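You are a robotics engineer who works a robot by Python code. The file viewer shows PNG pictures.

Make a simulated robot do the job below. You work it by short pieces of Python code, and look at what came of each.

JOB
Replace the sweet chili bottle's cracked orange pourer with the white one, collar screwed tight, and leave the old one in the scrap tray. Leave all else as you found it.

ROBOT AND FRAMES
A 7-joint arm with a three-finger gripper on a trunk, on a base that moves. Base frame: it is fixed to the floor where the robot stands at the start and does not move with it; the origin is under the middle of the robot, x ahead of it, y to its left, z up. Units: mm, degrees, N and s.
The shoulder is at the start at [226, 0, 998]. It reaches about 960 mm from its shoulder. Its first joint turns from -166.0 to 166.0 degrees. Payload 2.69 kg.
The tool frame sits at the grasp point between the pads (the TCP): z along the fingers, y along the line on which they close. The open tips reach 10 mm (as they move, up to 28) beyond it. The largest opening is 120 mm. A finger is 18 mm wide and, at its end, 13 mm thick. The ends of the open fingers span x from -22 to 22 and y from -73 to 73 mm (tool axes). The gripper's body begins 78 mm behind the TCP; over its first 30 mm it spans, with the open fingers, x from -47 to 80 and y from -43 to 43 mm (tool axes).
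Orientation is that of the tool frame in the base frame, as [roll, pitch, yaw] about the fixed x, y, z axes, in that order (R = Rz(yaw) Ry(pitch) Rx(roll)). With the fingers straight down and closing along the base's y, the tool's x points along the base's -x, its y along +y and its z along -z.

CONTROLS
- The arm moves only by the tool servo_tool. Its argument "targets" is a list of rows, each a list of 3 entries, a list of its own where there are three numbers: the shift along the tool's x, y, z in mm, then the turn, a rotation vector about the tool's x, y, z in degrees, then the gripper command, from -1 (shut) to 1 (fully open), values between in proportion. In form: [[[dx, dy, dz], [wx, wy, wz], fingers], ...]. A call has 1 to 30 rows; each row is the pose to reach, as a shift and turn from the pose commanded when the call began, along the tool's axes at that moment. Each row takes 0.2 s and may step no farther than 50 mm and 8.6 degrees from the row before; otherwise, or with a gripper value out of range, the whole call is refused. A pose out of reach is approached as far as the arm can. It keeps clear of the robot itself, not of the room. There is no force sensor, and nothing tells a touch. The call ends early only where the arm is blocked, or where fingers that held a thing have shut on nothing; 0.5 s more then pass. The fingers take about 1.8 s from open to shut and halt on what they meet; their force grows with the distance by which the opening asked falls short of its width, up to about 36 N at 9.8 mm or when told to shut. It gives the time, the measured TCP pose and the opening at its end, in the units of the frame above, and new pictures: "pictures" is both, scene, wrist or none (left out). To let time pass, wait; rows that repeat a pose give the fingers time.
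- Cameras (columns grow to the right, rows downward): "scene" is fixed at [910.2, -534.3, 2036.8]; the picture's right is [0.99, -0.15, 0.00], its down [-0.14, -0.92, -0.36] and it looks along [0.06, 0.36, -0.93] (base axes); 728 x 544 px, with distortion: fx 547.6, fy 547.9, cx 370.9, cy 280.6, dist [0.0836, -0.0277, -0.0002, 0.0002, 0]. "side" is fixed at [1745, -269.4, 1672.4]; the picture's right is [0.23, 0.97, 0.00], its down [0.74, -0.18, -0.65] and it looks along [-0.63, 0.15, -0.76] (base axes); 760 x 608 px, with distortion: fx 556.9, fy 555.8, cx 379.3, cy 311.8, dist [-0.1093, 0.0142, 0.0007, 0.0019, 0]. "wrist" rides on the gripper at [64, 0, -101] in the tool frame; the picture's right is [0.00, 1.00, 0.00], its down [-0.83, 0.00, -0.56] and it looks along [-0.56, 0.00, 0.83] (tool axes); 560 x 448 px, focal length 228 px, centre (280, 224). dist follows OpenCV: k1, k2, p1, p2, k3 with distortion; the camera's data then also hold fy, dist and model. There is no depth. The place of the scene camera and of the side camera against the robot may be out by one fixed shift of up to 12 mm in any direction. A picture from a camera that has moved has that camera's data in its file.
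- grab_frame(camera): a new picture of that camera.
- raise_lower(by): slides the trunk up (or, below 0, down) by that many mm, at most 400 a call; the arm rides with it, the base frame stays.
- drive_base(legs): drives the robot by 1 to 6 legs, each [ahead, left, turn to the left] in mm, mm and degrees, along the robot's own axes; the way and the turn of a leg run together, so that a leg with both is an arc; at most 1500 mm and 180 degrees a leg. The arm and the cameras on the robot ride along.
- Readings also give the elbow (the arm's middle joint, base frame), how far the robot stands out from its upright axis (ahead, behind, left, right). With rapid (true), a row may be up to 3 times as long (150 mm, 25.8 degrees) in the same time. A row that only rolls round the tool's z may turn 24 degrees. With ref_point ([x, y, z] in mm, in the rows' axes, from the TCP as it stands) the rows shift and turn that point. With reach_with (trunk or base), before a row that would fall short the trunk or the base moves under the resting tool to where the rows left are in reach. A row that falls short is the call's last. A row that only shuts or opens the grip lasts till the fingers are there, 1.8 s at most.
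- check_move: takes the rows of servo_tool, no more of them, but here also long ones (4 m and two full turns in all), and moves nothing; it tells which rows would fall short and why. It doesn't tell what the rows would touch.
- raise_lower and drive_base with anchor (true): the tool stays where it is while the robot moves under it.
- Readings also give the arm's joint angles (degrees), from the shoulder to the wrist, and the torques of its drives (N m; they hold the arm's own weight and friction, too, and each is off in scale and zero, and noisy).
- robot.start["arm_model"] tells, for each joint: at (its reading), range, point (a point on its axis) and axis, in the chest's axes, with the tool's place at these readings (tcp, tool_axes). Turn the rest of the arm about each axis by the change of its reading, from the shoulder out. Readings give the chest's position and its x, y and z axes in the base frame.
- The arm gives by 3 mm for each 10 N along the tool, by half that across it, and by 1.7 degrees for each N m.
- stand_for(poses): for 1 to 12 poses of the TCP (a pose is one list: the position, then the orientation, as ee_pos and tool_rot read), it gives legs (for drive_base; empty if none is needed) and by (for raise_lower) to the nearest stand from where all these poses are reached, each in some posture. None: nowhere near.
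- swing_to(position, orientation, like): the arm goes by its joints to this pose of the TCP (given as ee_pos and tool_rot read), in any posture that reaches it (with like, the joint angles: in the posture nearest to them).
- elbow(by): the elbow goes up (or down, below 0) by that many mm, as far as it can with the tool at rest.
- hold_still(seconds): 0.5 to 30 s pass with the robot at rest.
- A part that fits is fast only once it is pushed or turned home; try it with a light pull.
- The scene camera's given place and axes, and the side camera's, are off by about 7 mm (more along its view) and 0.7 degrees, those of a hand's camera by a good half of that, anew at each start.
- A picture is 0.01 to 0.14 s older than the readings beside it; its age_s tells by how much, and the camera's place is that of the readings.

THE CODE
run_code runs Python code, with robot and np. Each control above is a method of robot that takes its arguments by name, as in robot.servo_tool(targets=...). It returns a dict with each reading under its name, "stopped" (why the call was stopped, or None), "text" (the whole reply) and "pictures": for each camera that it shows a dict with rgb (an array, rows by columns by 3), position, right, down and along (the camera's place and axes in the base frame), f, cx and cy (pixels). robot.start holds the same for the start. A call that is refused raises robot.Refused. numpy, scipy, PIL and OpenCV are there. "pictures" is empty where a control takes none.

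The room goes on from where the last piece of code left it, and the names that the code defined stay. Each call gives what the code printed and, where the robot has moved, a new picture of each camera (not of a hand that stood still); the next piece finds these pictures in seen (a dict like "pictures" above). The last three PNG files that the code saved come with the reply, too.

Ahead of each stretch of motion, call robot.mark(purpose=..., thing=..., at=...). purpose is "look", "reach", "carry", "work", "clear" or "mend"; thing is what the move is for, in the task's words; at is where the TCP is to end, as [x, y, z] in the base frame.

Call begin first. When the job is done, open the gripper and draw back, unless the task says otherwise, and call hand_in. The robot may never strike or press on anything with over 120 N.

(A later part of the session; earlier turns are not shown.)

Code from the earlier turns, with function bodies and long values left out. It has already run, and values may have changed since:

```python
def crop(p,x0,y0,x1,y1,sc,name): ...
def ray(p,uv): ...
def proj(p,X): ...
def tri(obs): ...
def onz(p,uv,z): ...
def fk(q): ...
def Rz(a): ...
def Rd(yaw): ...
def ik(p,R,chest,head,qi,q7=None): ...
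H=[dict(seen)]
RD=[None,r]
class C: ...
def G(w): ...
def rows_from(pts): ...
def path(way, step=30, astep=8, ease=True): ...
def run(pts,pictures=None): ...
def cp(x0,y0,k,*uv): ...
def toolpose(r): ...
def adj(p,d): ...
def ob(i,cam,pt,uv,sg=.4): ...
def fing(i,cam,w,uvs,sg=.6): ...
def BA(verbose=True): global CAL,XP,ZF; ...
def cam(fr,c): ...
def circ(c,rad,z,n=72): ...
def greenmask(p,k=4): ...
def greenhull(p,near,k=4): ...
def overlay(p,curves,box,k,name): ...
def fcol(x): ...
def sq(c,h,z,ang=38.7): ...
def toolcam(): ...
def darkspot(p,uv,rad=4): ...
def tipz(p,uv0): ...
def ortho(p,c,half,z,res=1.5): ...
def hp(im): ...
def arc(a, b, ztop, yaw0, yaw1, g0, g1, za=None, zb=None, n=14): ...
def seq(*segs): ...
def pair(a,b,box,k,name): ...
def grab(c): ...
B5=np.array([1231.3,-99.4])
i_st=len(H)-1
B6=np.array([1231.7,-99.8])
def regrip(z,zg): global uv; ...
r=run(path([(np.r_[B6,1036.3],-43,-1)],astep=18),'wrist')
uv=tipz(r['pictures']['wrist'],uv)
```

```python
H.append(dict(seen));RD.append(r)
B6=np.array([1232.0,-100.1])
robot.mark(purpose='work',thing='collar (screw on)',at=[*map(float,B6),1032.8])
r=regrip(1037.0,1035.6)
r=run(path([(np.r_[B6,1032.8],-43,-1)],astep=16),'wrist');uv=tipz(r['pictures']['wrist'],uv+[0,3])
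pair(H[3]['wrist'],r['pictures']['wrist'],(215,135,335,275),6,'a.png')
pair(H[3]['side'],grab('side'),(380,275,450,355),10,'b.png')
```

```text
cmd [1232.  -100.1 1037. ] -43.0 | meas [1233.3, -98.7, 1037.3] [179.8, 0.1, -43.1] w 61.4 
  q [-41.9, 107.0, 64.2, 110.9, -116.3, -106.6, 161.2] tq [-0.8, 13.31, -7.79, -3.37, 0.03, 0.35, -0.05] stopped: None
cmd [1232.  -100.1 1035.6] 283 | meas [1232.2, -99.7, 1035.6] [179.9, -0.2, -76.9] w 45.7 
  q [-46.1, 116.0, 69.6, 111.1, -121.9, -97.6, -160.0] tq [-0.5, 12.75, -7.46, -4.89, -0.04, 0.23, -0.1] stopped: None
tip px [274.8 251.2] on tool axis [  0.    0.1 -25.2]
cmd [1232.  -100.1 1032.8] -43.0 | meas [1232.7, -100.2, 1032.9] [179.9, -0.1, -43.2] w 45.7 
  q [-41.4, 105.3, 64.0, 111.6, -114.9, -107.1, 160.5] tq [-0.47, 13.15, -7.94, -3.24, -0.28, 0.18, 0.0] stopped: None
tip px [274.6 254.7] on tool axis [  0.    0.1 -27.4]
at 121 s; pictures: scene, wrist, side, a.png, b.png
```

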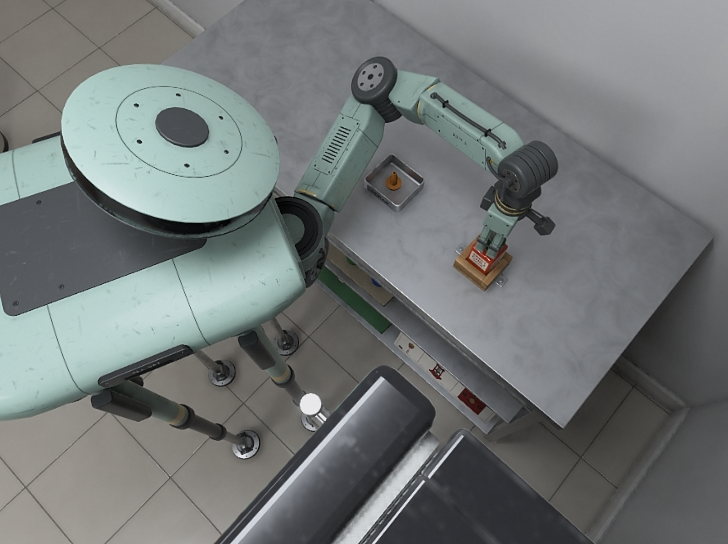

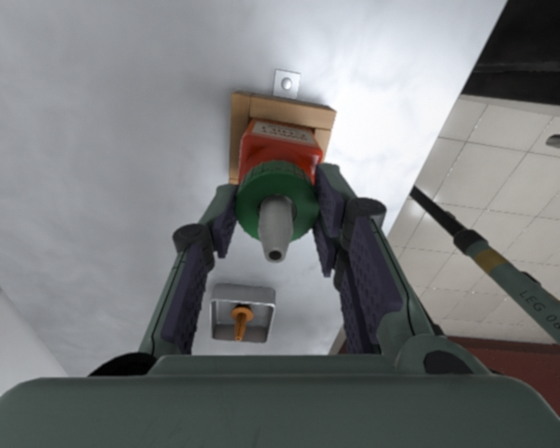

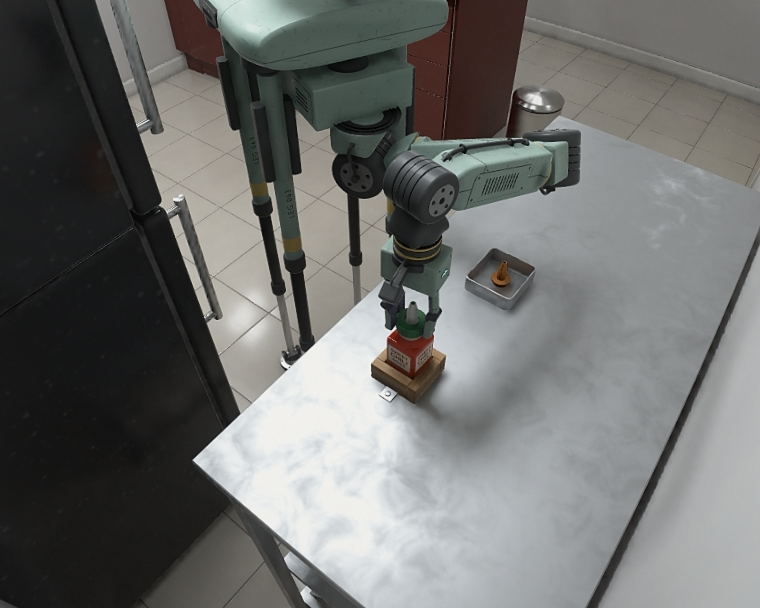

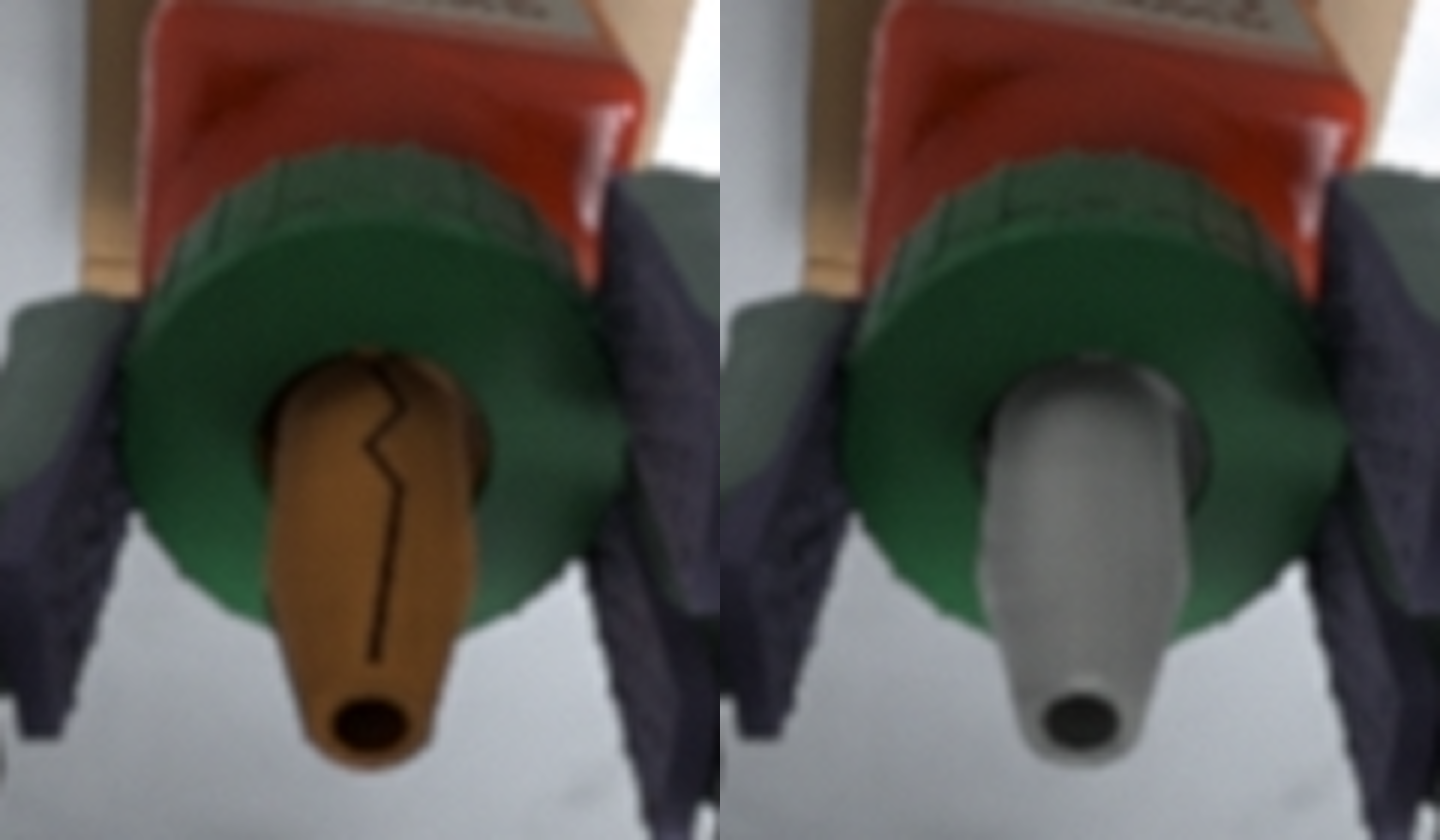

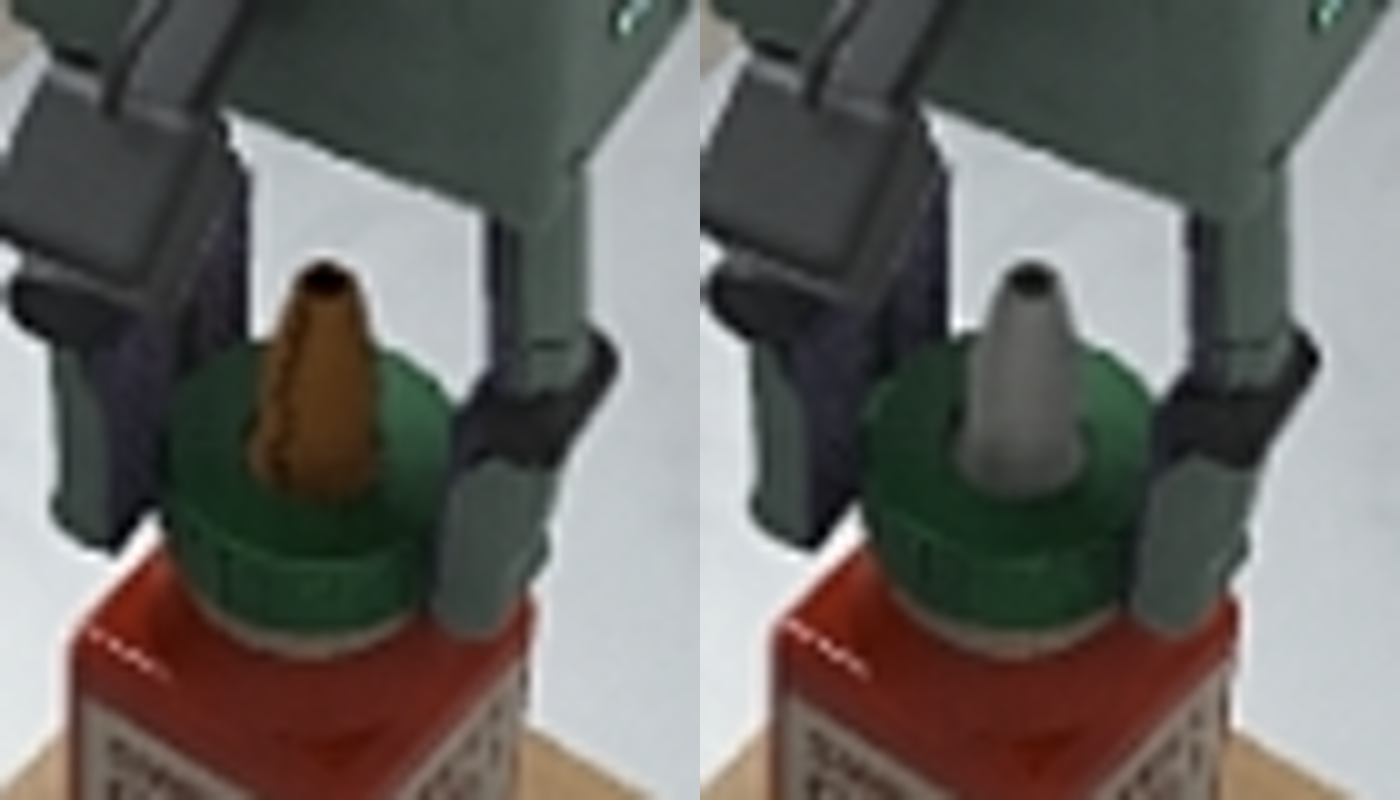

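```python
H.append(dict(seen));RD.append(r)
robot.mark(purpose='work',thing='collar (screw tight)',at=[*map(float,B6),1031.5])
r=regrip(1033.2,1033.2);w_g=r['pictures']['wrist']
TW=[]
def turn_to(y,astep=12):
    global uv,r
    r=run(path([(np.r_[B6,1033.1-(283-y)/120],y,-1)],astep=astep,ease=False),'wrist');TW.append(r['pictures']['wrist'])
    return r['joint torques'][6]
y=193
while y>0:
    t=turn_to(y)
    if t>.15 or r['stopped']: break
    y-=24
pair(w_g,r['pictures']['wrist'],(215,135,335,275),6,'a.png')
```

```text
cmd [1232.  -100.1 1033.2] -43.0 | meas [1231.9, -100.1, 1032.8] [179.9, -0.1, -43.2] w 61.7 
  q [-41.3, 105.3, 63.8, 111.5, -115.0, -107.3, 160.5] tq [-0.18, 14.14, -7.77, -3.74, -0.06, 0.21, -0.14] stopped: None
cmd [1232.  -100.1 1033.2] 283 | meas [1231.8, -100.1, 1032.5] [179.8, 0.0, -77.2] w 45.5 
  q [-46.4, 117.0, 70.6, 111.4, -122.4, -96.4, -159.4] tq [-0.81, 12.27, -7.68, -4.63, -0.2, 0.26, -0.14] stopped: None
tip px [277.  253.8] on tool axis [  0.    1.1 -26.9]
cmd [1232.  -100.1 1032.3] 193.0 | meas [1233.8, -99.6, 1033.3] [180.0, 0.1, -167.0] w 45.5 
  q [-42.7, 108.3, 65.6, 111.5, -116.6, -104.5, -74.3] tq [-0.87, 12.97, -6.74, -2.46, -0.4, -0.36, 0.0] stopped: None
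cmd [1232.  -100.1 1032.1] 169.0 | meas [1233.5, -99.7, 1033.2] [-180.0, 0.2, 169.5] w 45.5 
  q [-42.4, 107.4, 65.0, 111.6, -116.1, -105.2, -51.3] tq [-1.12, 12.32, -6.54, -3.2, -0.15, -0.86, 0.42] stopped: None
at 130 s; pictures: scene, wrist, side, a.png
```

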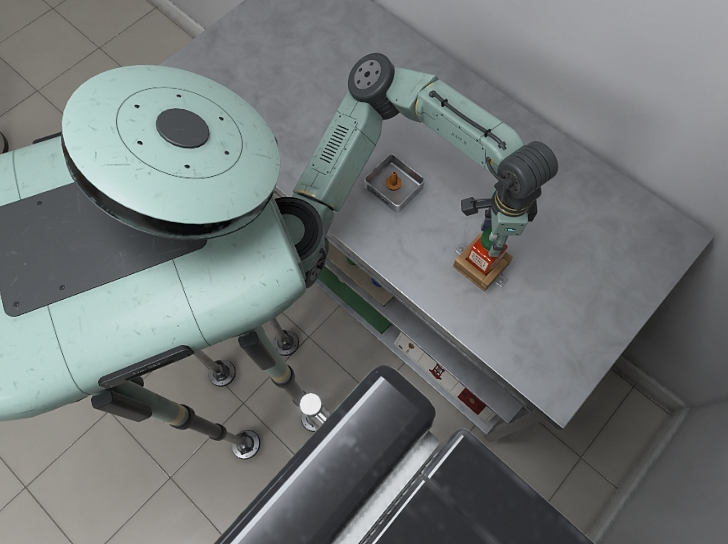

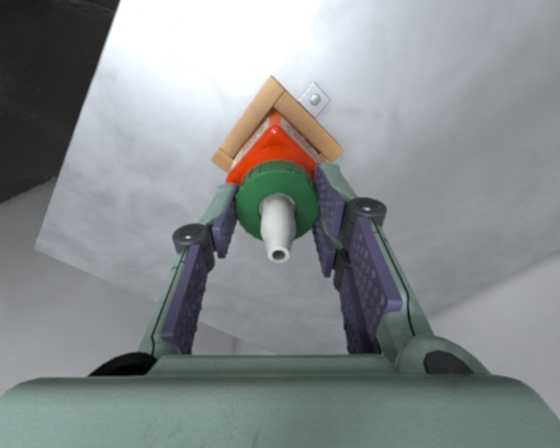

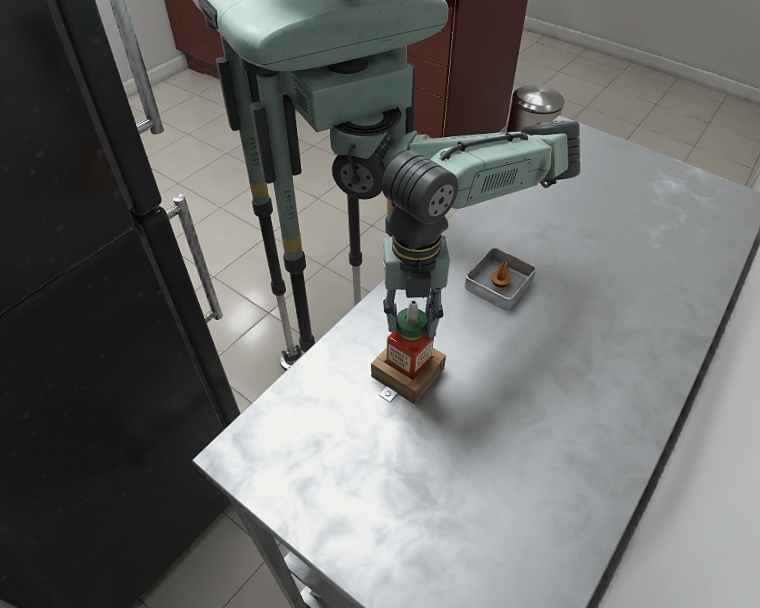

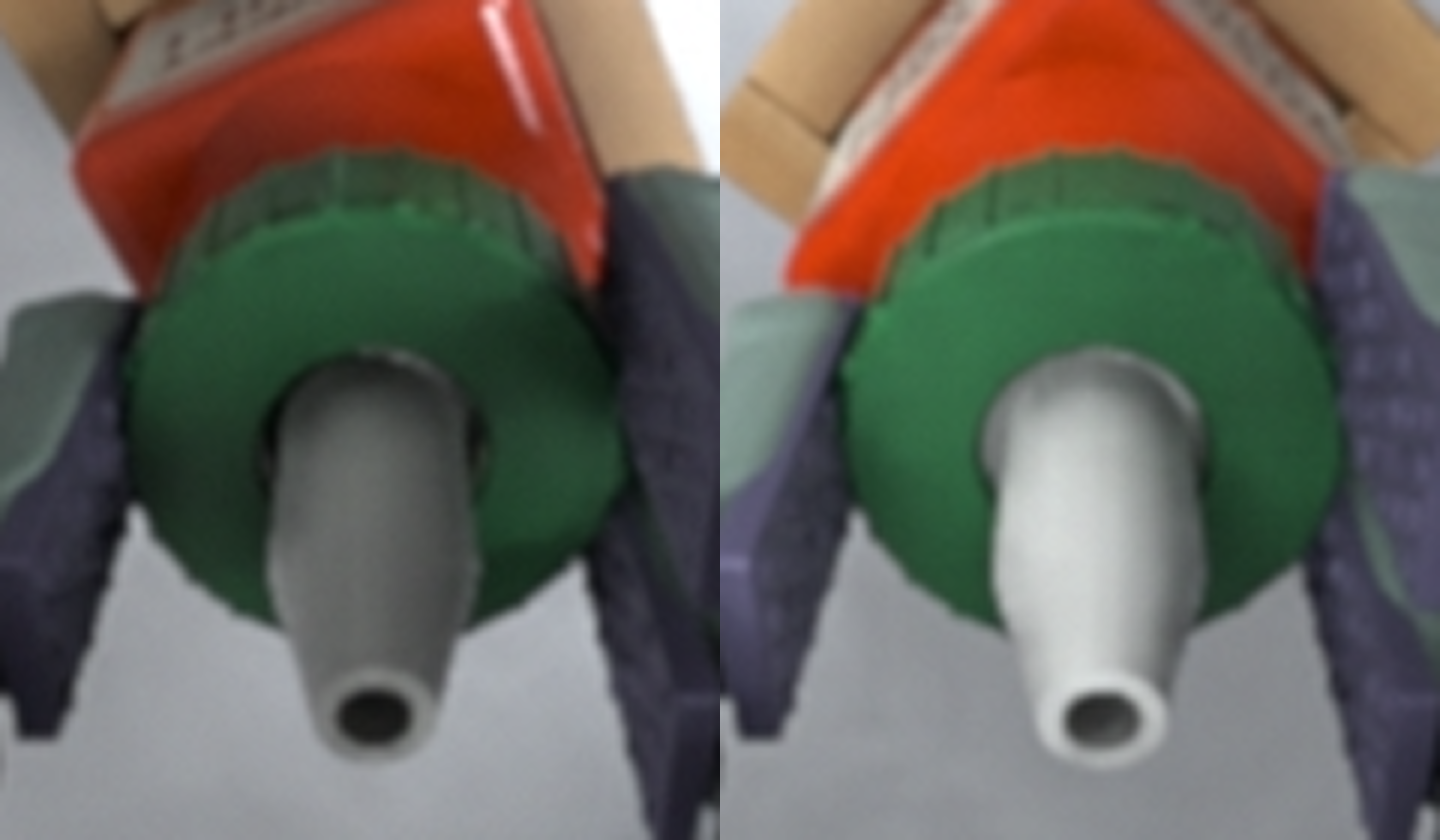

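```python
H.append(dict(seen));RD.append(r)
t=turn_to(160,astep=3)
pair(TW[-2],TW[-1],(225,150,330,230),7,'a.png')
```

```text
cmd [1232.  -100.1 1032.1] 160.0 | meas [1232.0, -101.2, 1031.2] [-179.8, 0.1, 161.1] w 46.0 
  q [-42.6, 107.5, 65.3, 111.7, -116.4, -104.7, -42.5] tq [-1.0, 12.88, -7.13, -3.27, 0.45, -0.56, 0.65] stopped: None
at 131 s; pictures: scene, wrist, side, a.png
```

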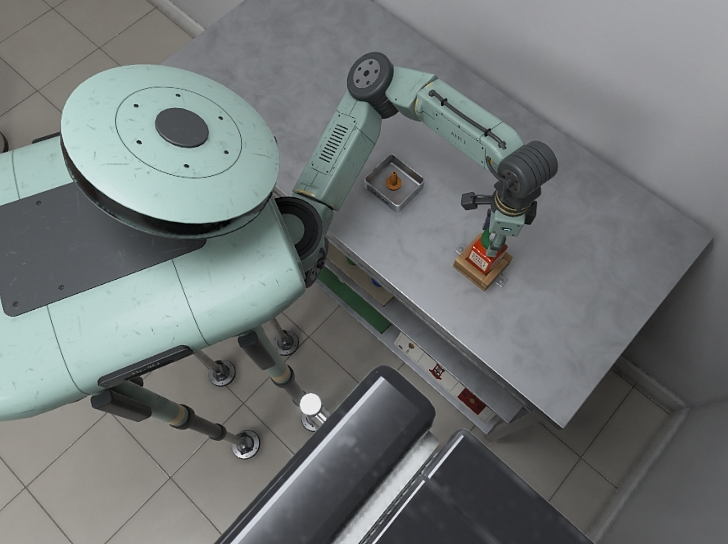

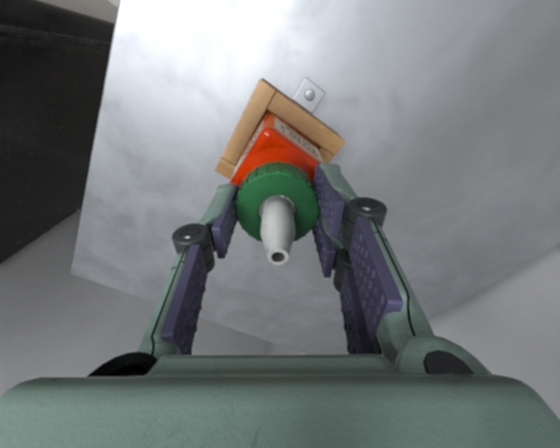

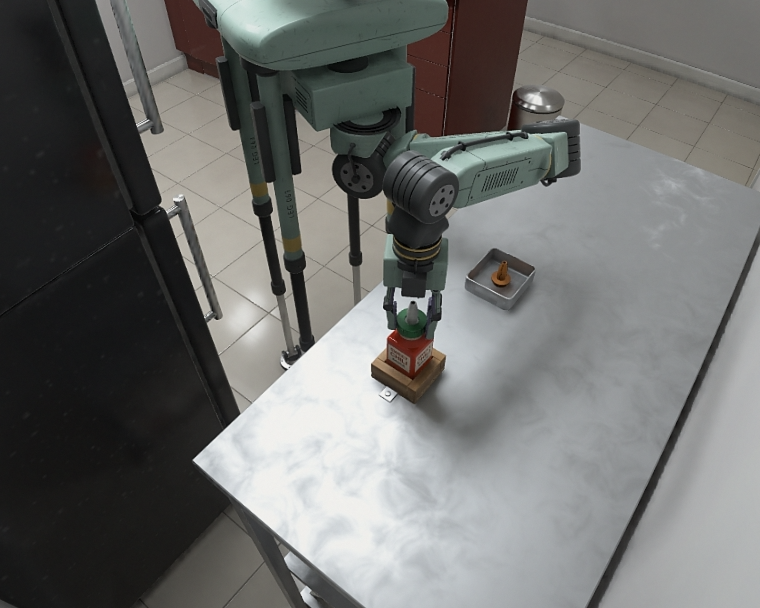

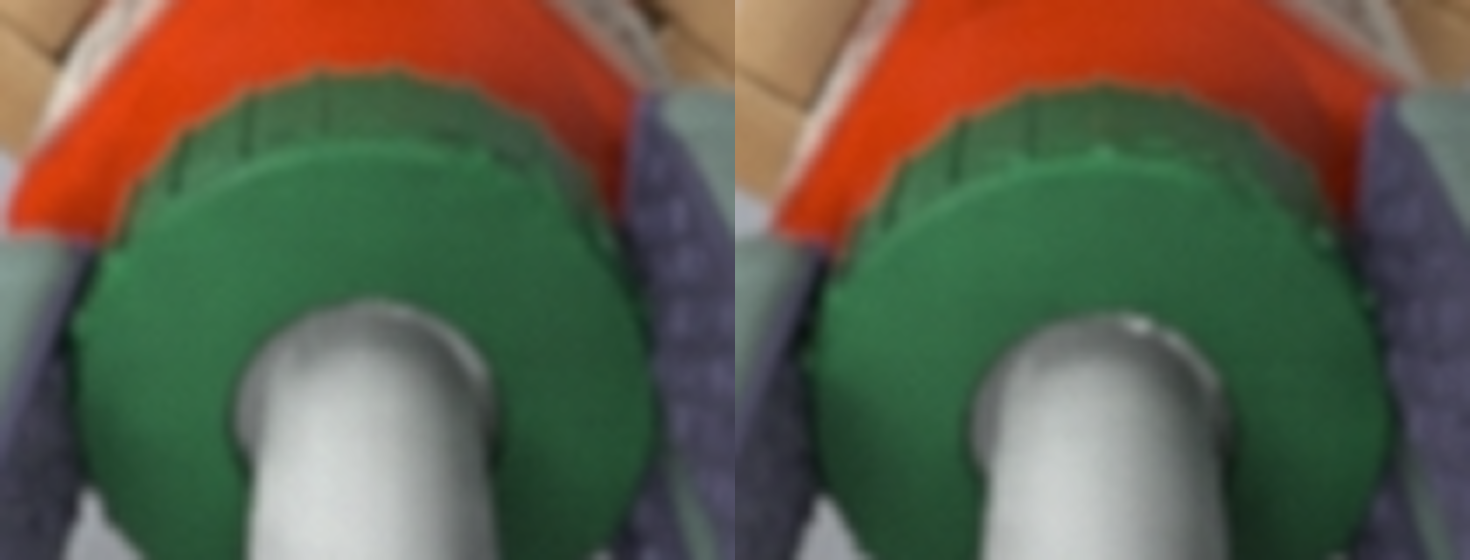

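```python
H.append(dict(seen));RD.append(r)
t=turn_to(153,astep=3)
pair(TW[-2],TW[-1],(225,150,330,230),7,'a.png')
pair(H[0]['side'],grab('side'),(375,285,450,385),9,'b.png')
```

```text
cmd [1232.  -100.1 1032. ] 153.0 | meas [1231.8, -100.4, 1031.7] [-179.6, -0.1, 154.1] w 46.0 
  q [-42.0, 106.3, 64.6, 111.6, -115.8, -106.1, -36.2] tq [-0.87, 12.94, -7.07, -4.04, 0.96, 0.1, 0.5] stopped: None
at 132 s; pictures: scene, wrist, side, a.png, b.png
```

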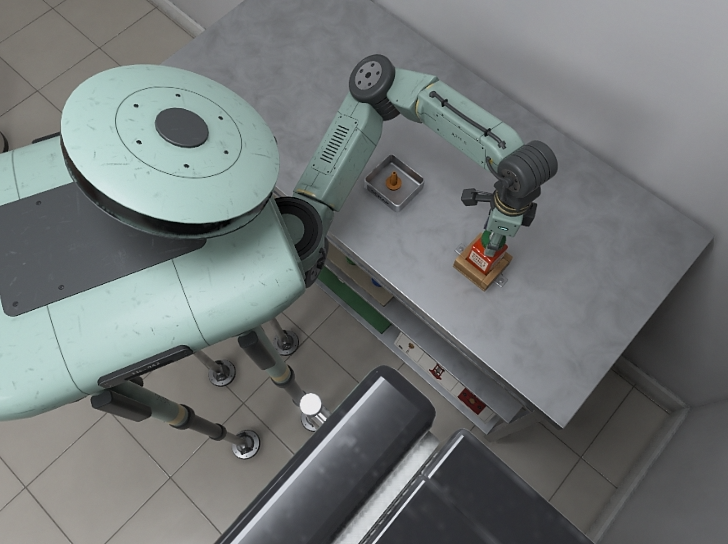

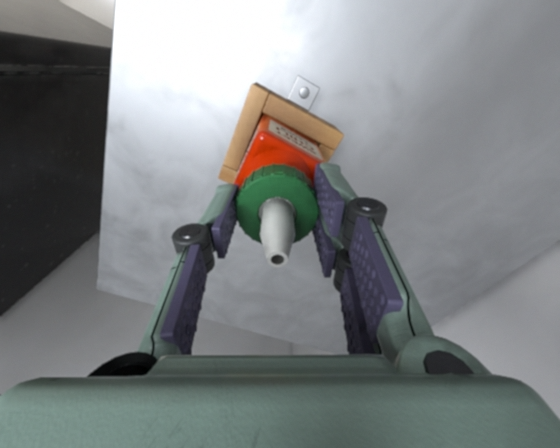

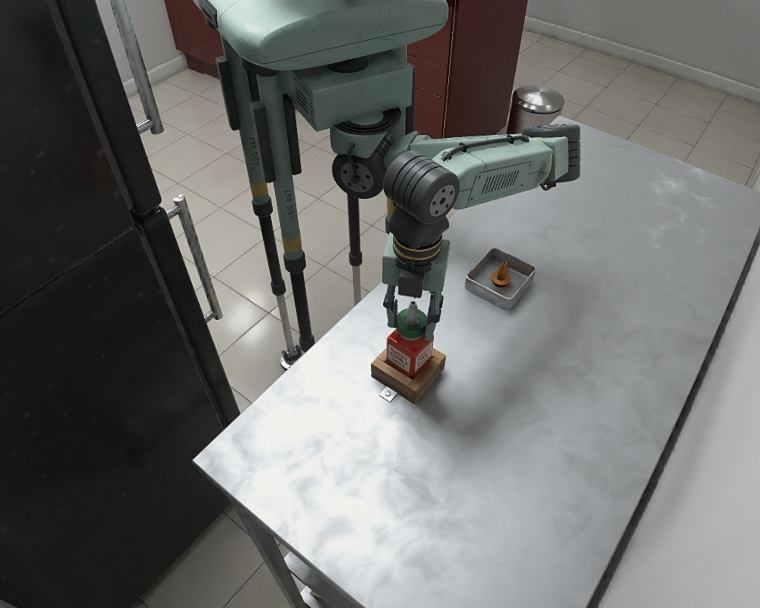

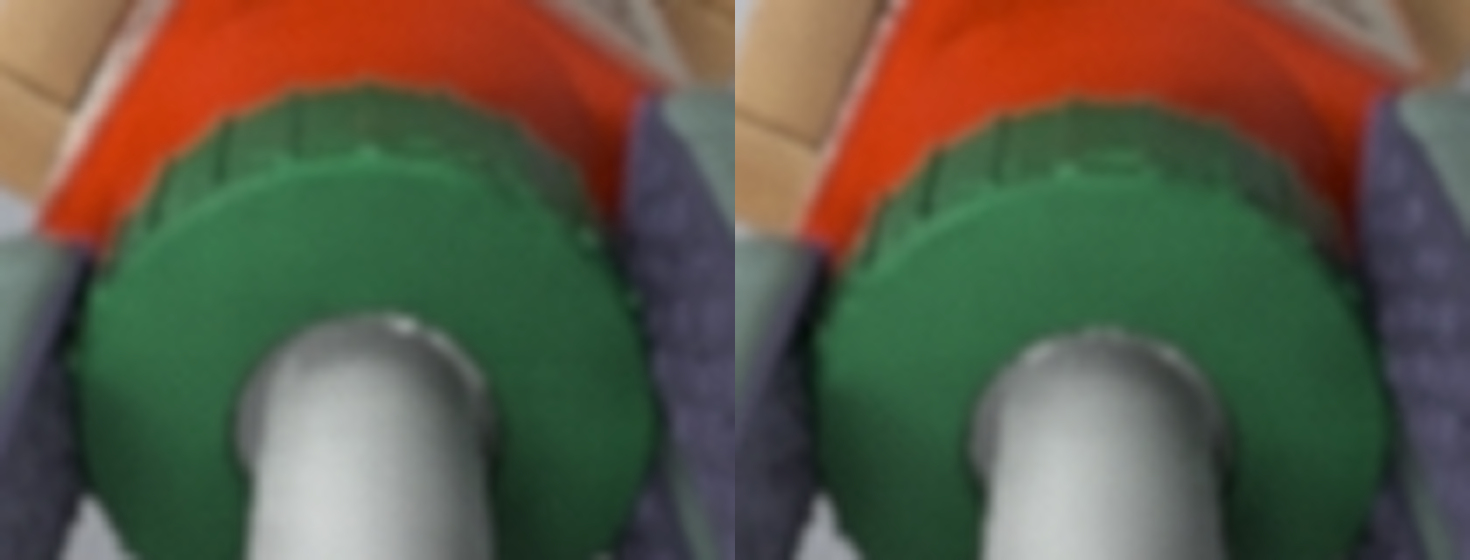

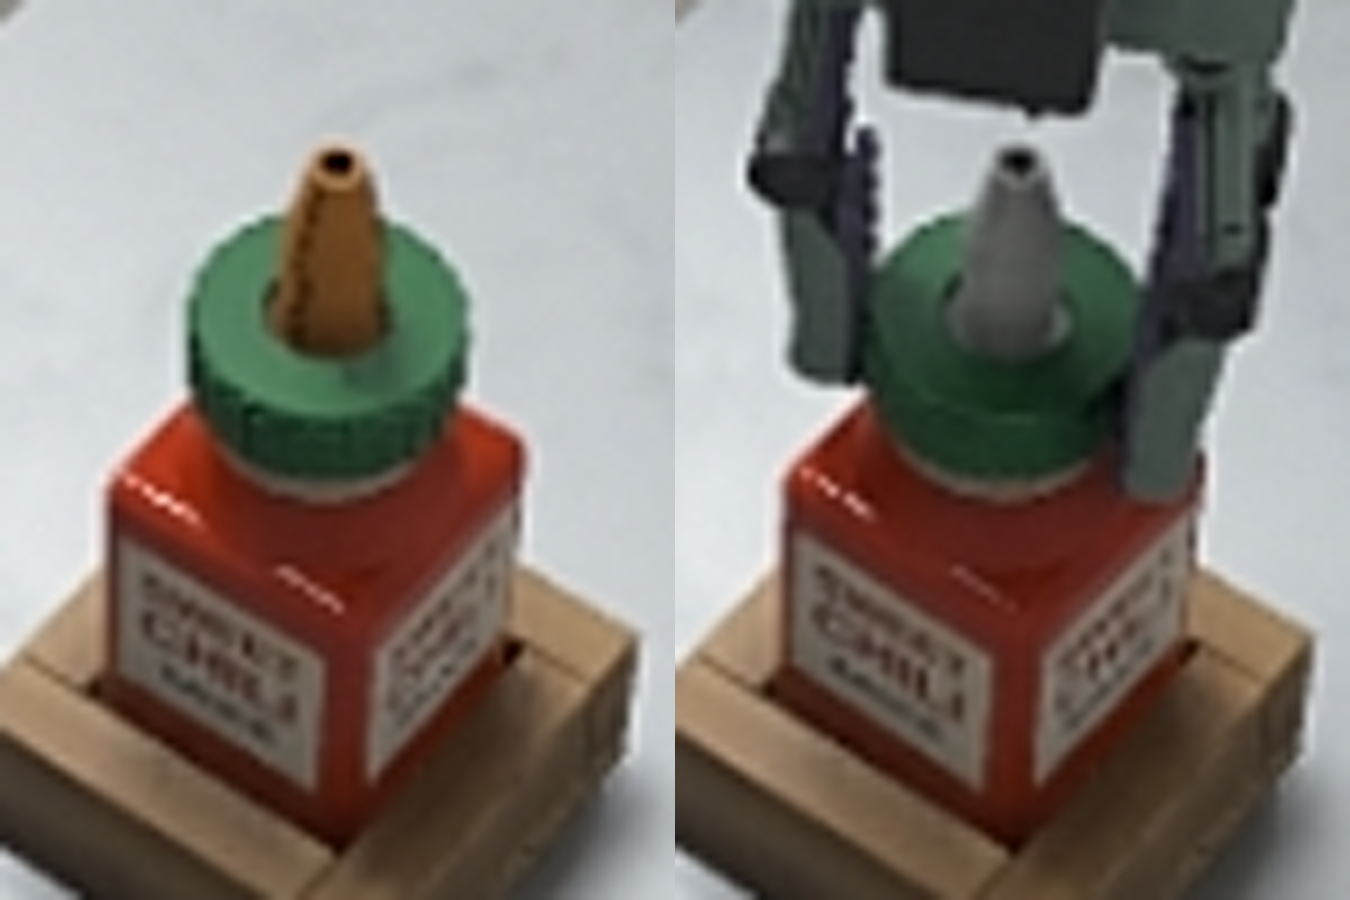

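```python
H.append(dict(seen));RD.append(r)
E=np.array([1160.,-150,1122])
robot.mark(purpose='clear',thing='collar',at=[*map(float,E)])
p0=C.p.copy()
r=run([(p0,153,G(70))])
pts=path([(np.r_[B6,1098],153,G(95)),(np.r_[B6+(E[:2]-B6)*.2,1118],153,G(110)),(E,153,1)],step=26)
ck=robot.check_move(targets=rows_from(pts))['text'];print(ck);assert 'every row' in ck
r=run(pts)
sdn=grab('side');scn=grab('scene')
pair(H[0]['side'],sdn,(370,285,450,405),8,'a.png')
pair(H[0]['side'],sdn,(455,240,545,320),7,'b.png')
```

```text
cmd [1232.  -100.1 1032. ] 153 | meas [1231.6, -99.5, 1031.2] [-179.6, -0.3, 153.2] w 69.6 
  q [-41.8, 106.0, 64.6, 111.4, -115.6, -106.4, -35.2] tq [-0.34, 13.73, -8.0, -3.79, 0.03, 0.15, -0.14] stopped: None
every row is in reach
cmd [1160. -150. 1122.] 153.0 | meas [1159.9, -150.3, 1121.0] [180.0, -0.1, 153.1] w 118.8 
  q [-40.0, 116.6, 53.6, 111.2, -130.4, -109.4, -45.5] tq [-0.34, 11.36, -6.32, -5.2, 0.0, 0.24, -0.13] stopped: None
at 134 s; pictures: scene, wrist, side, a.png, b.png
```

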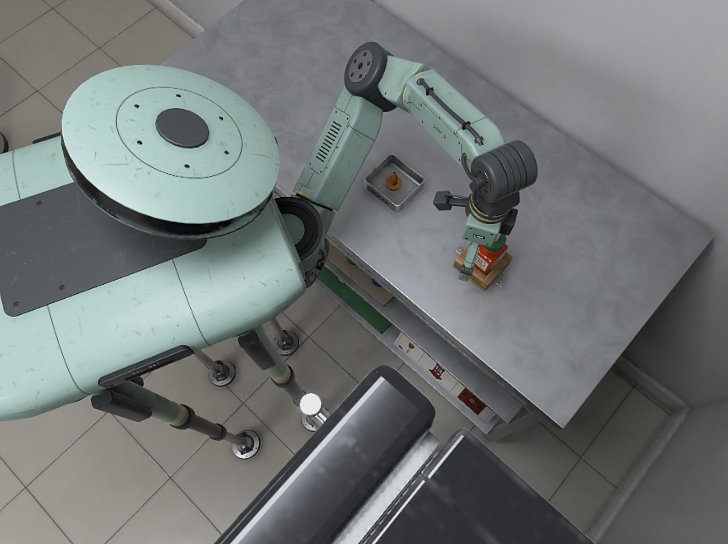

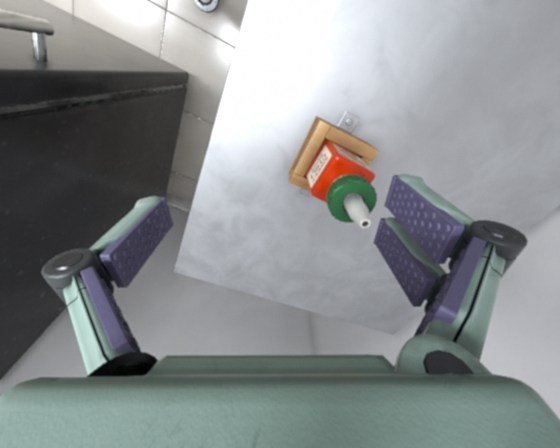

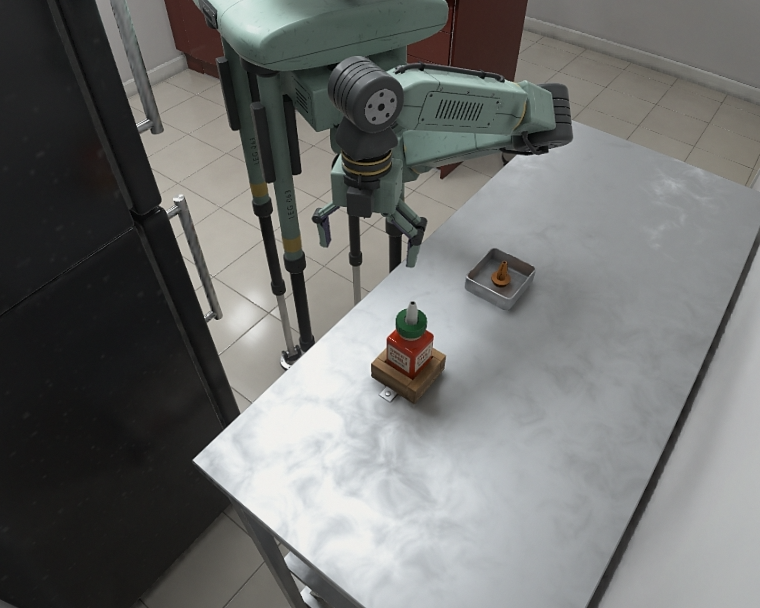

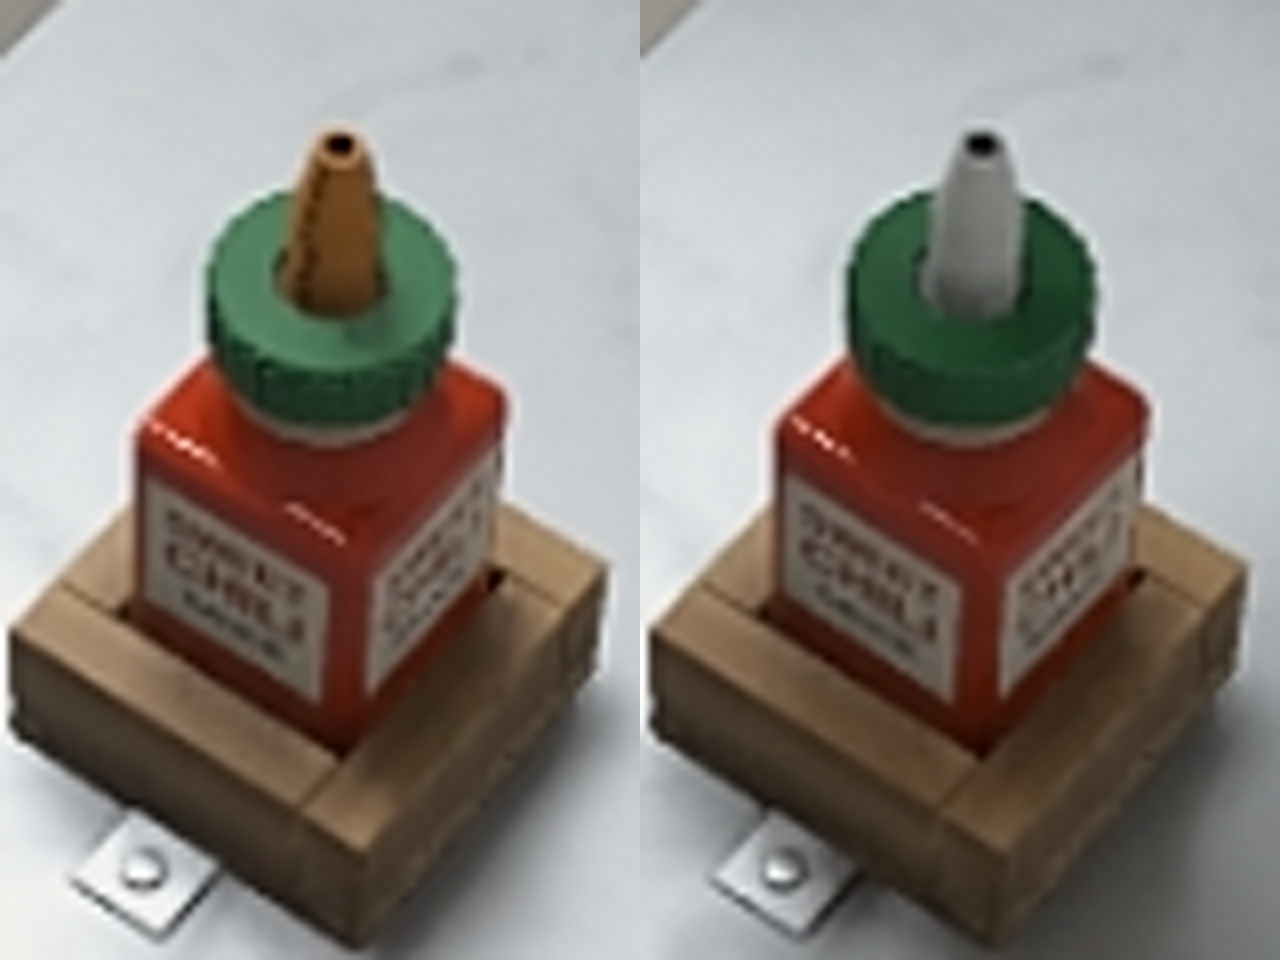

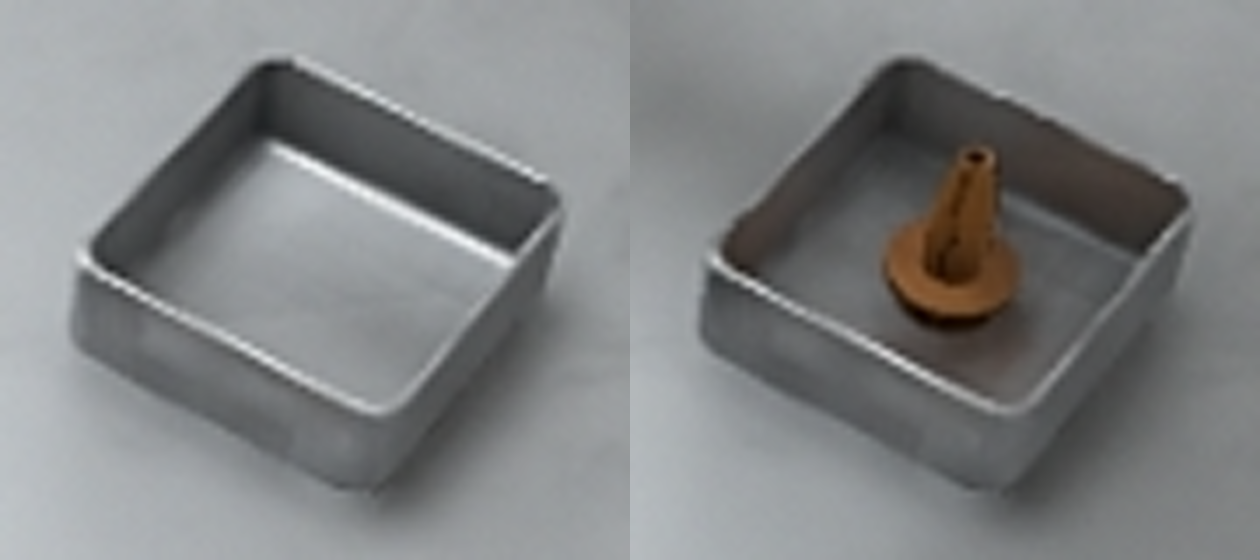

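Request:
hand_in()

```text
Handed in.
```

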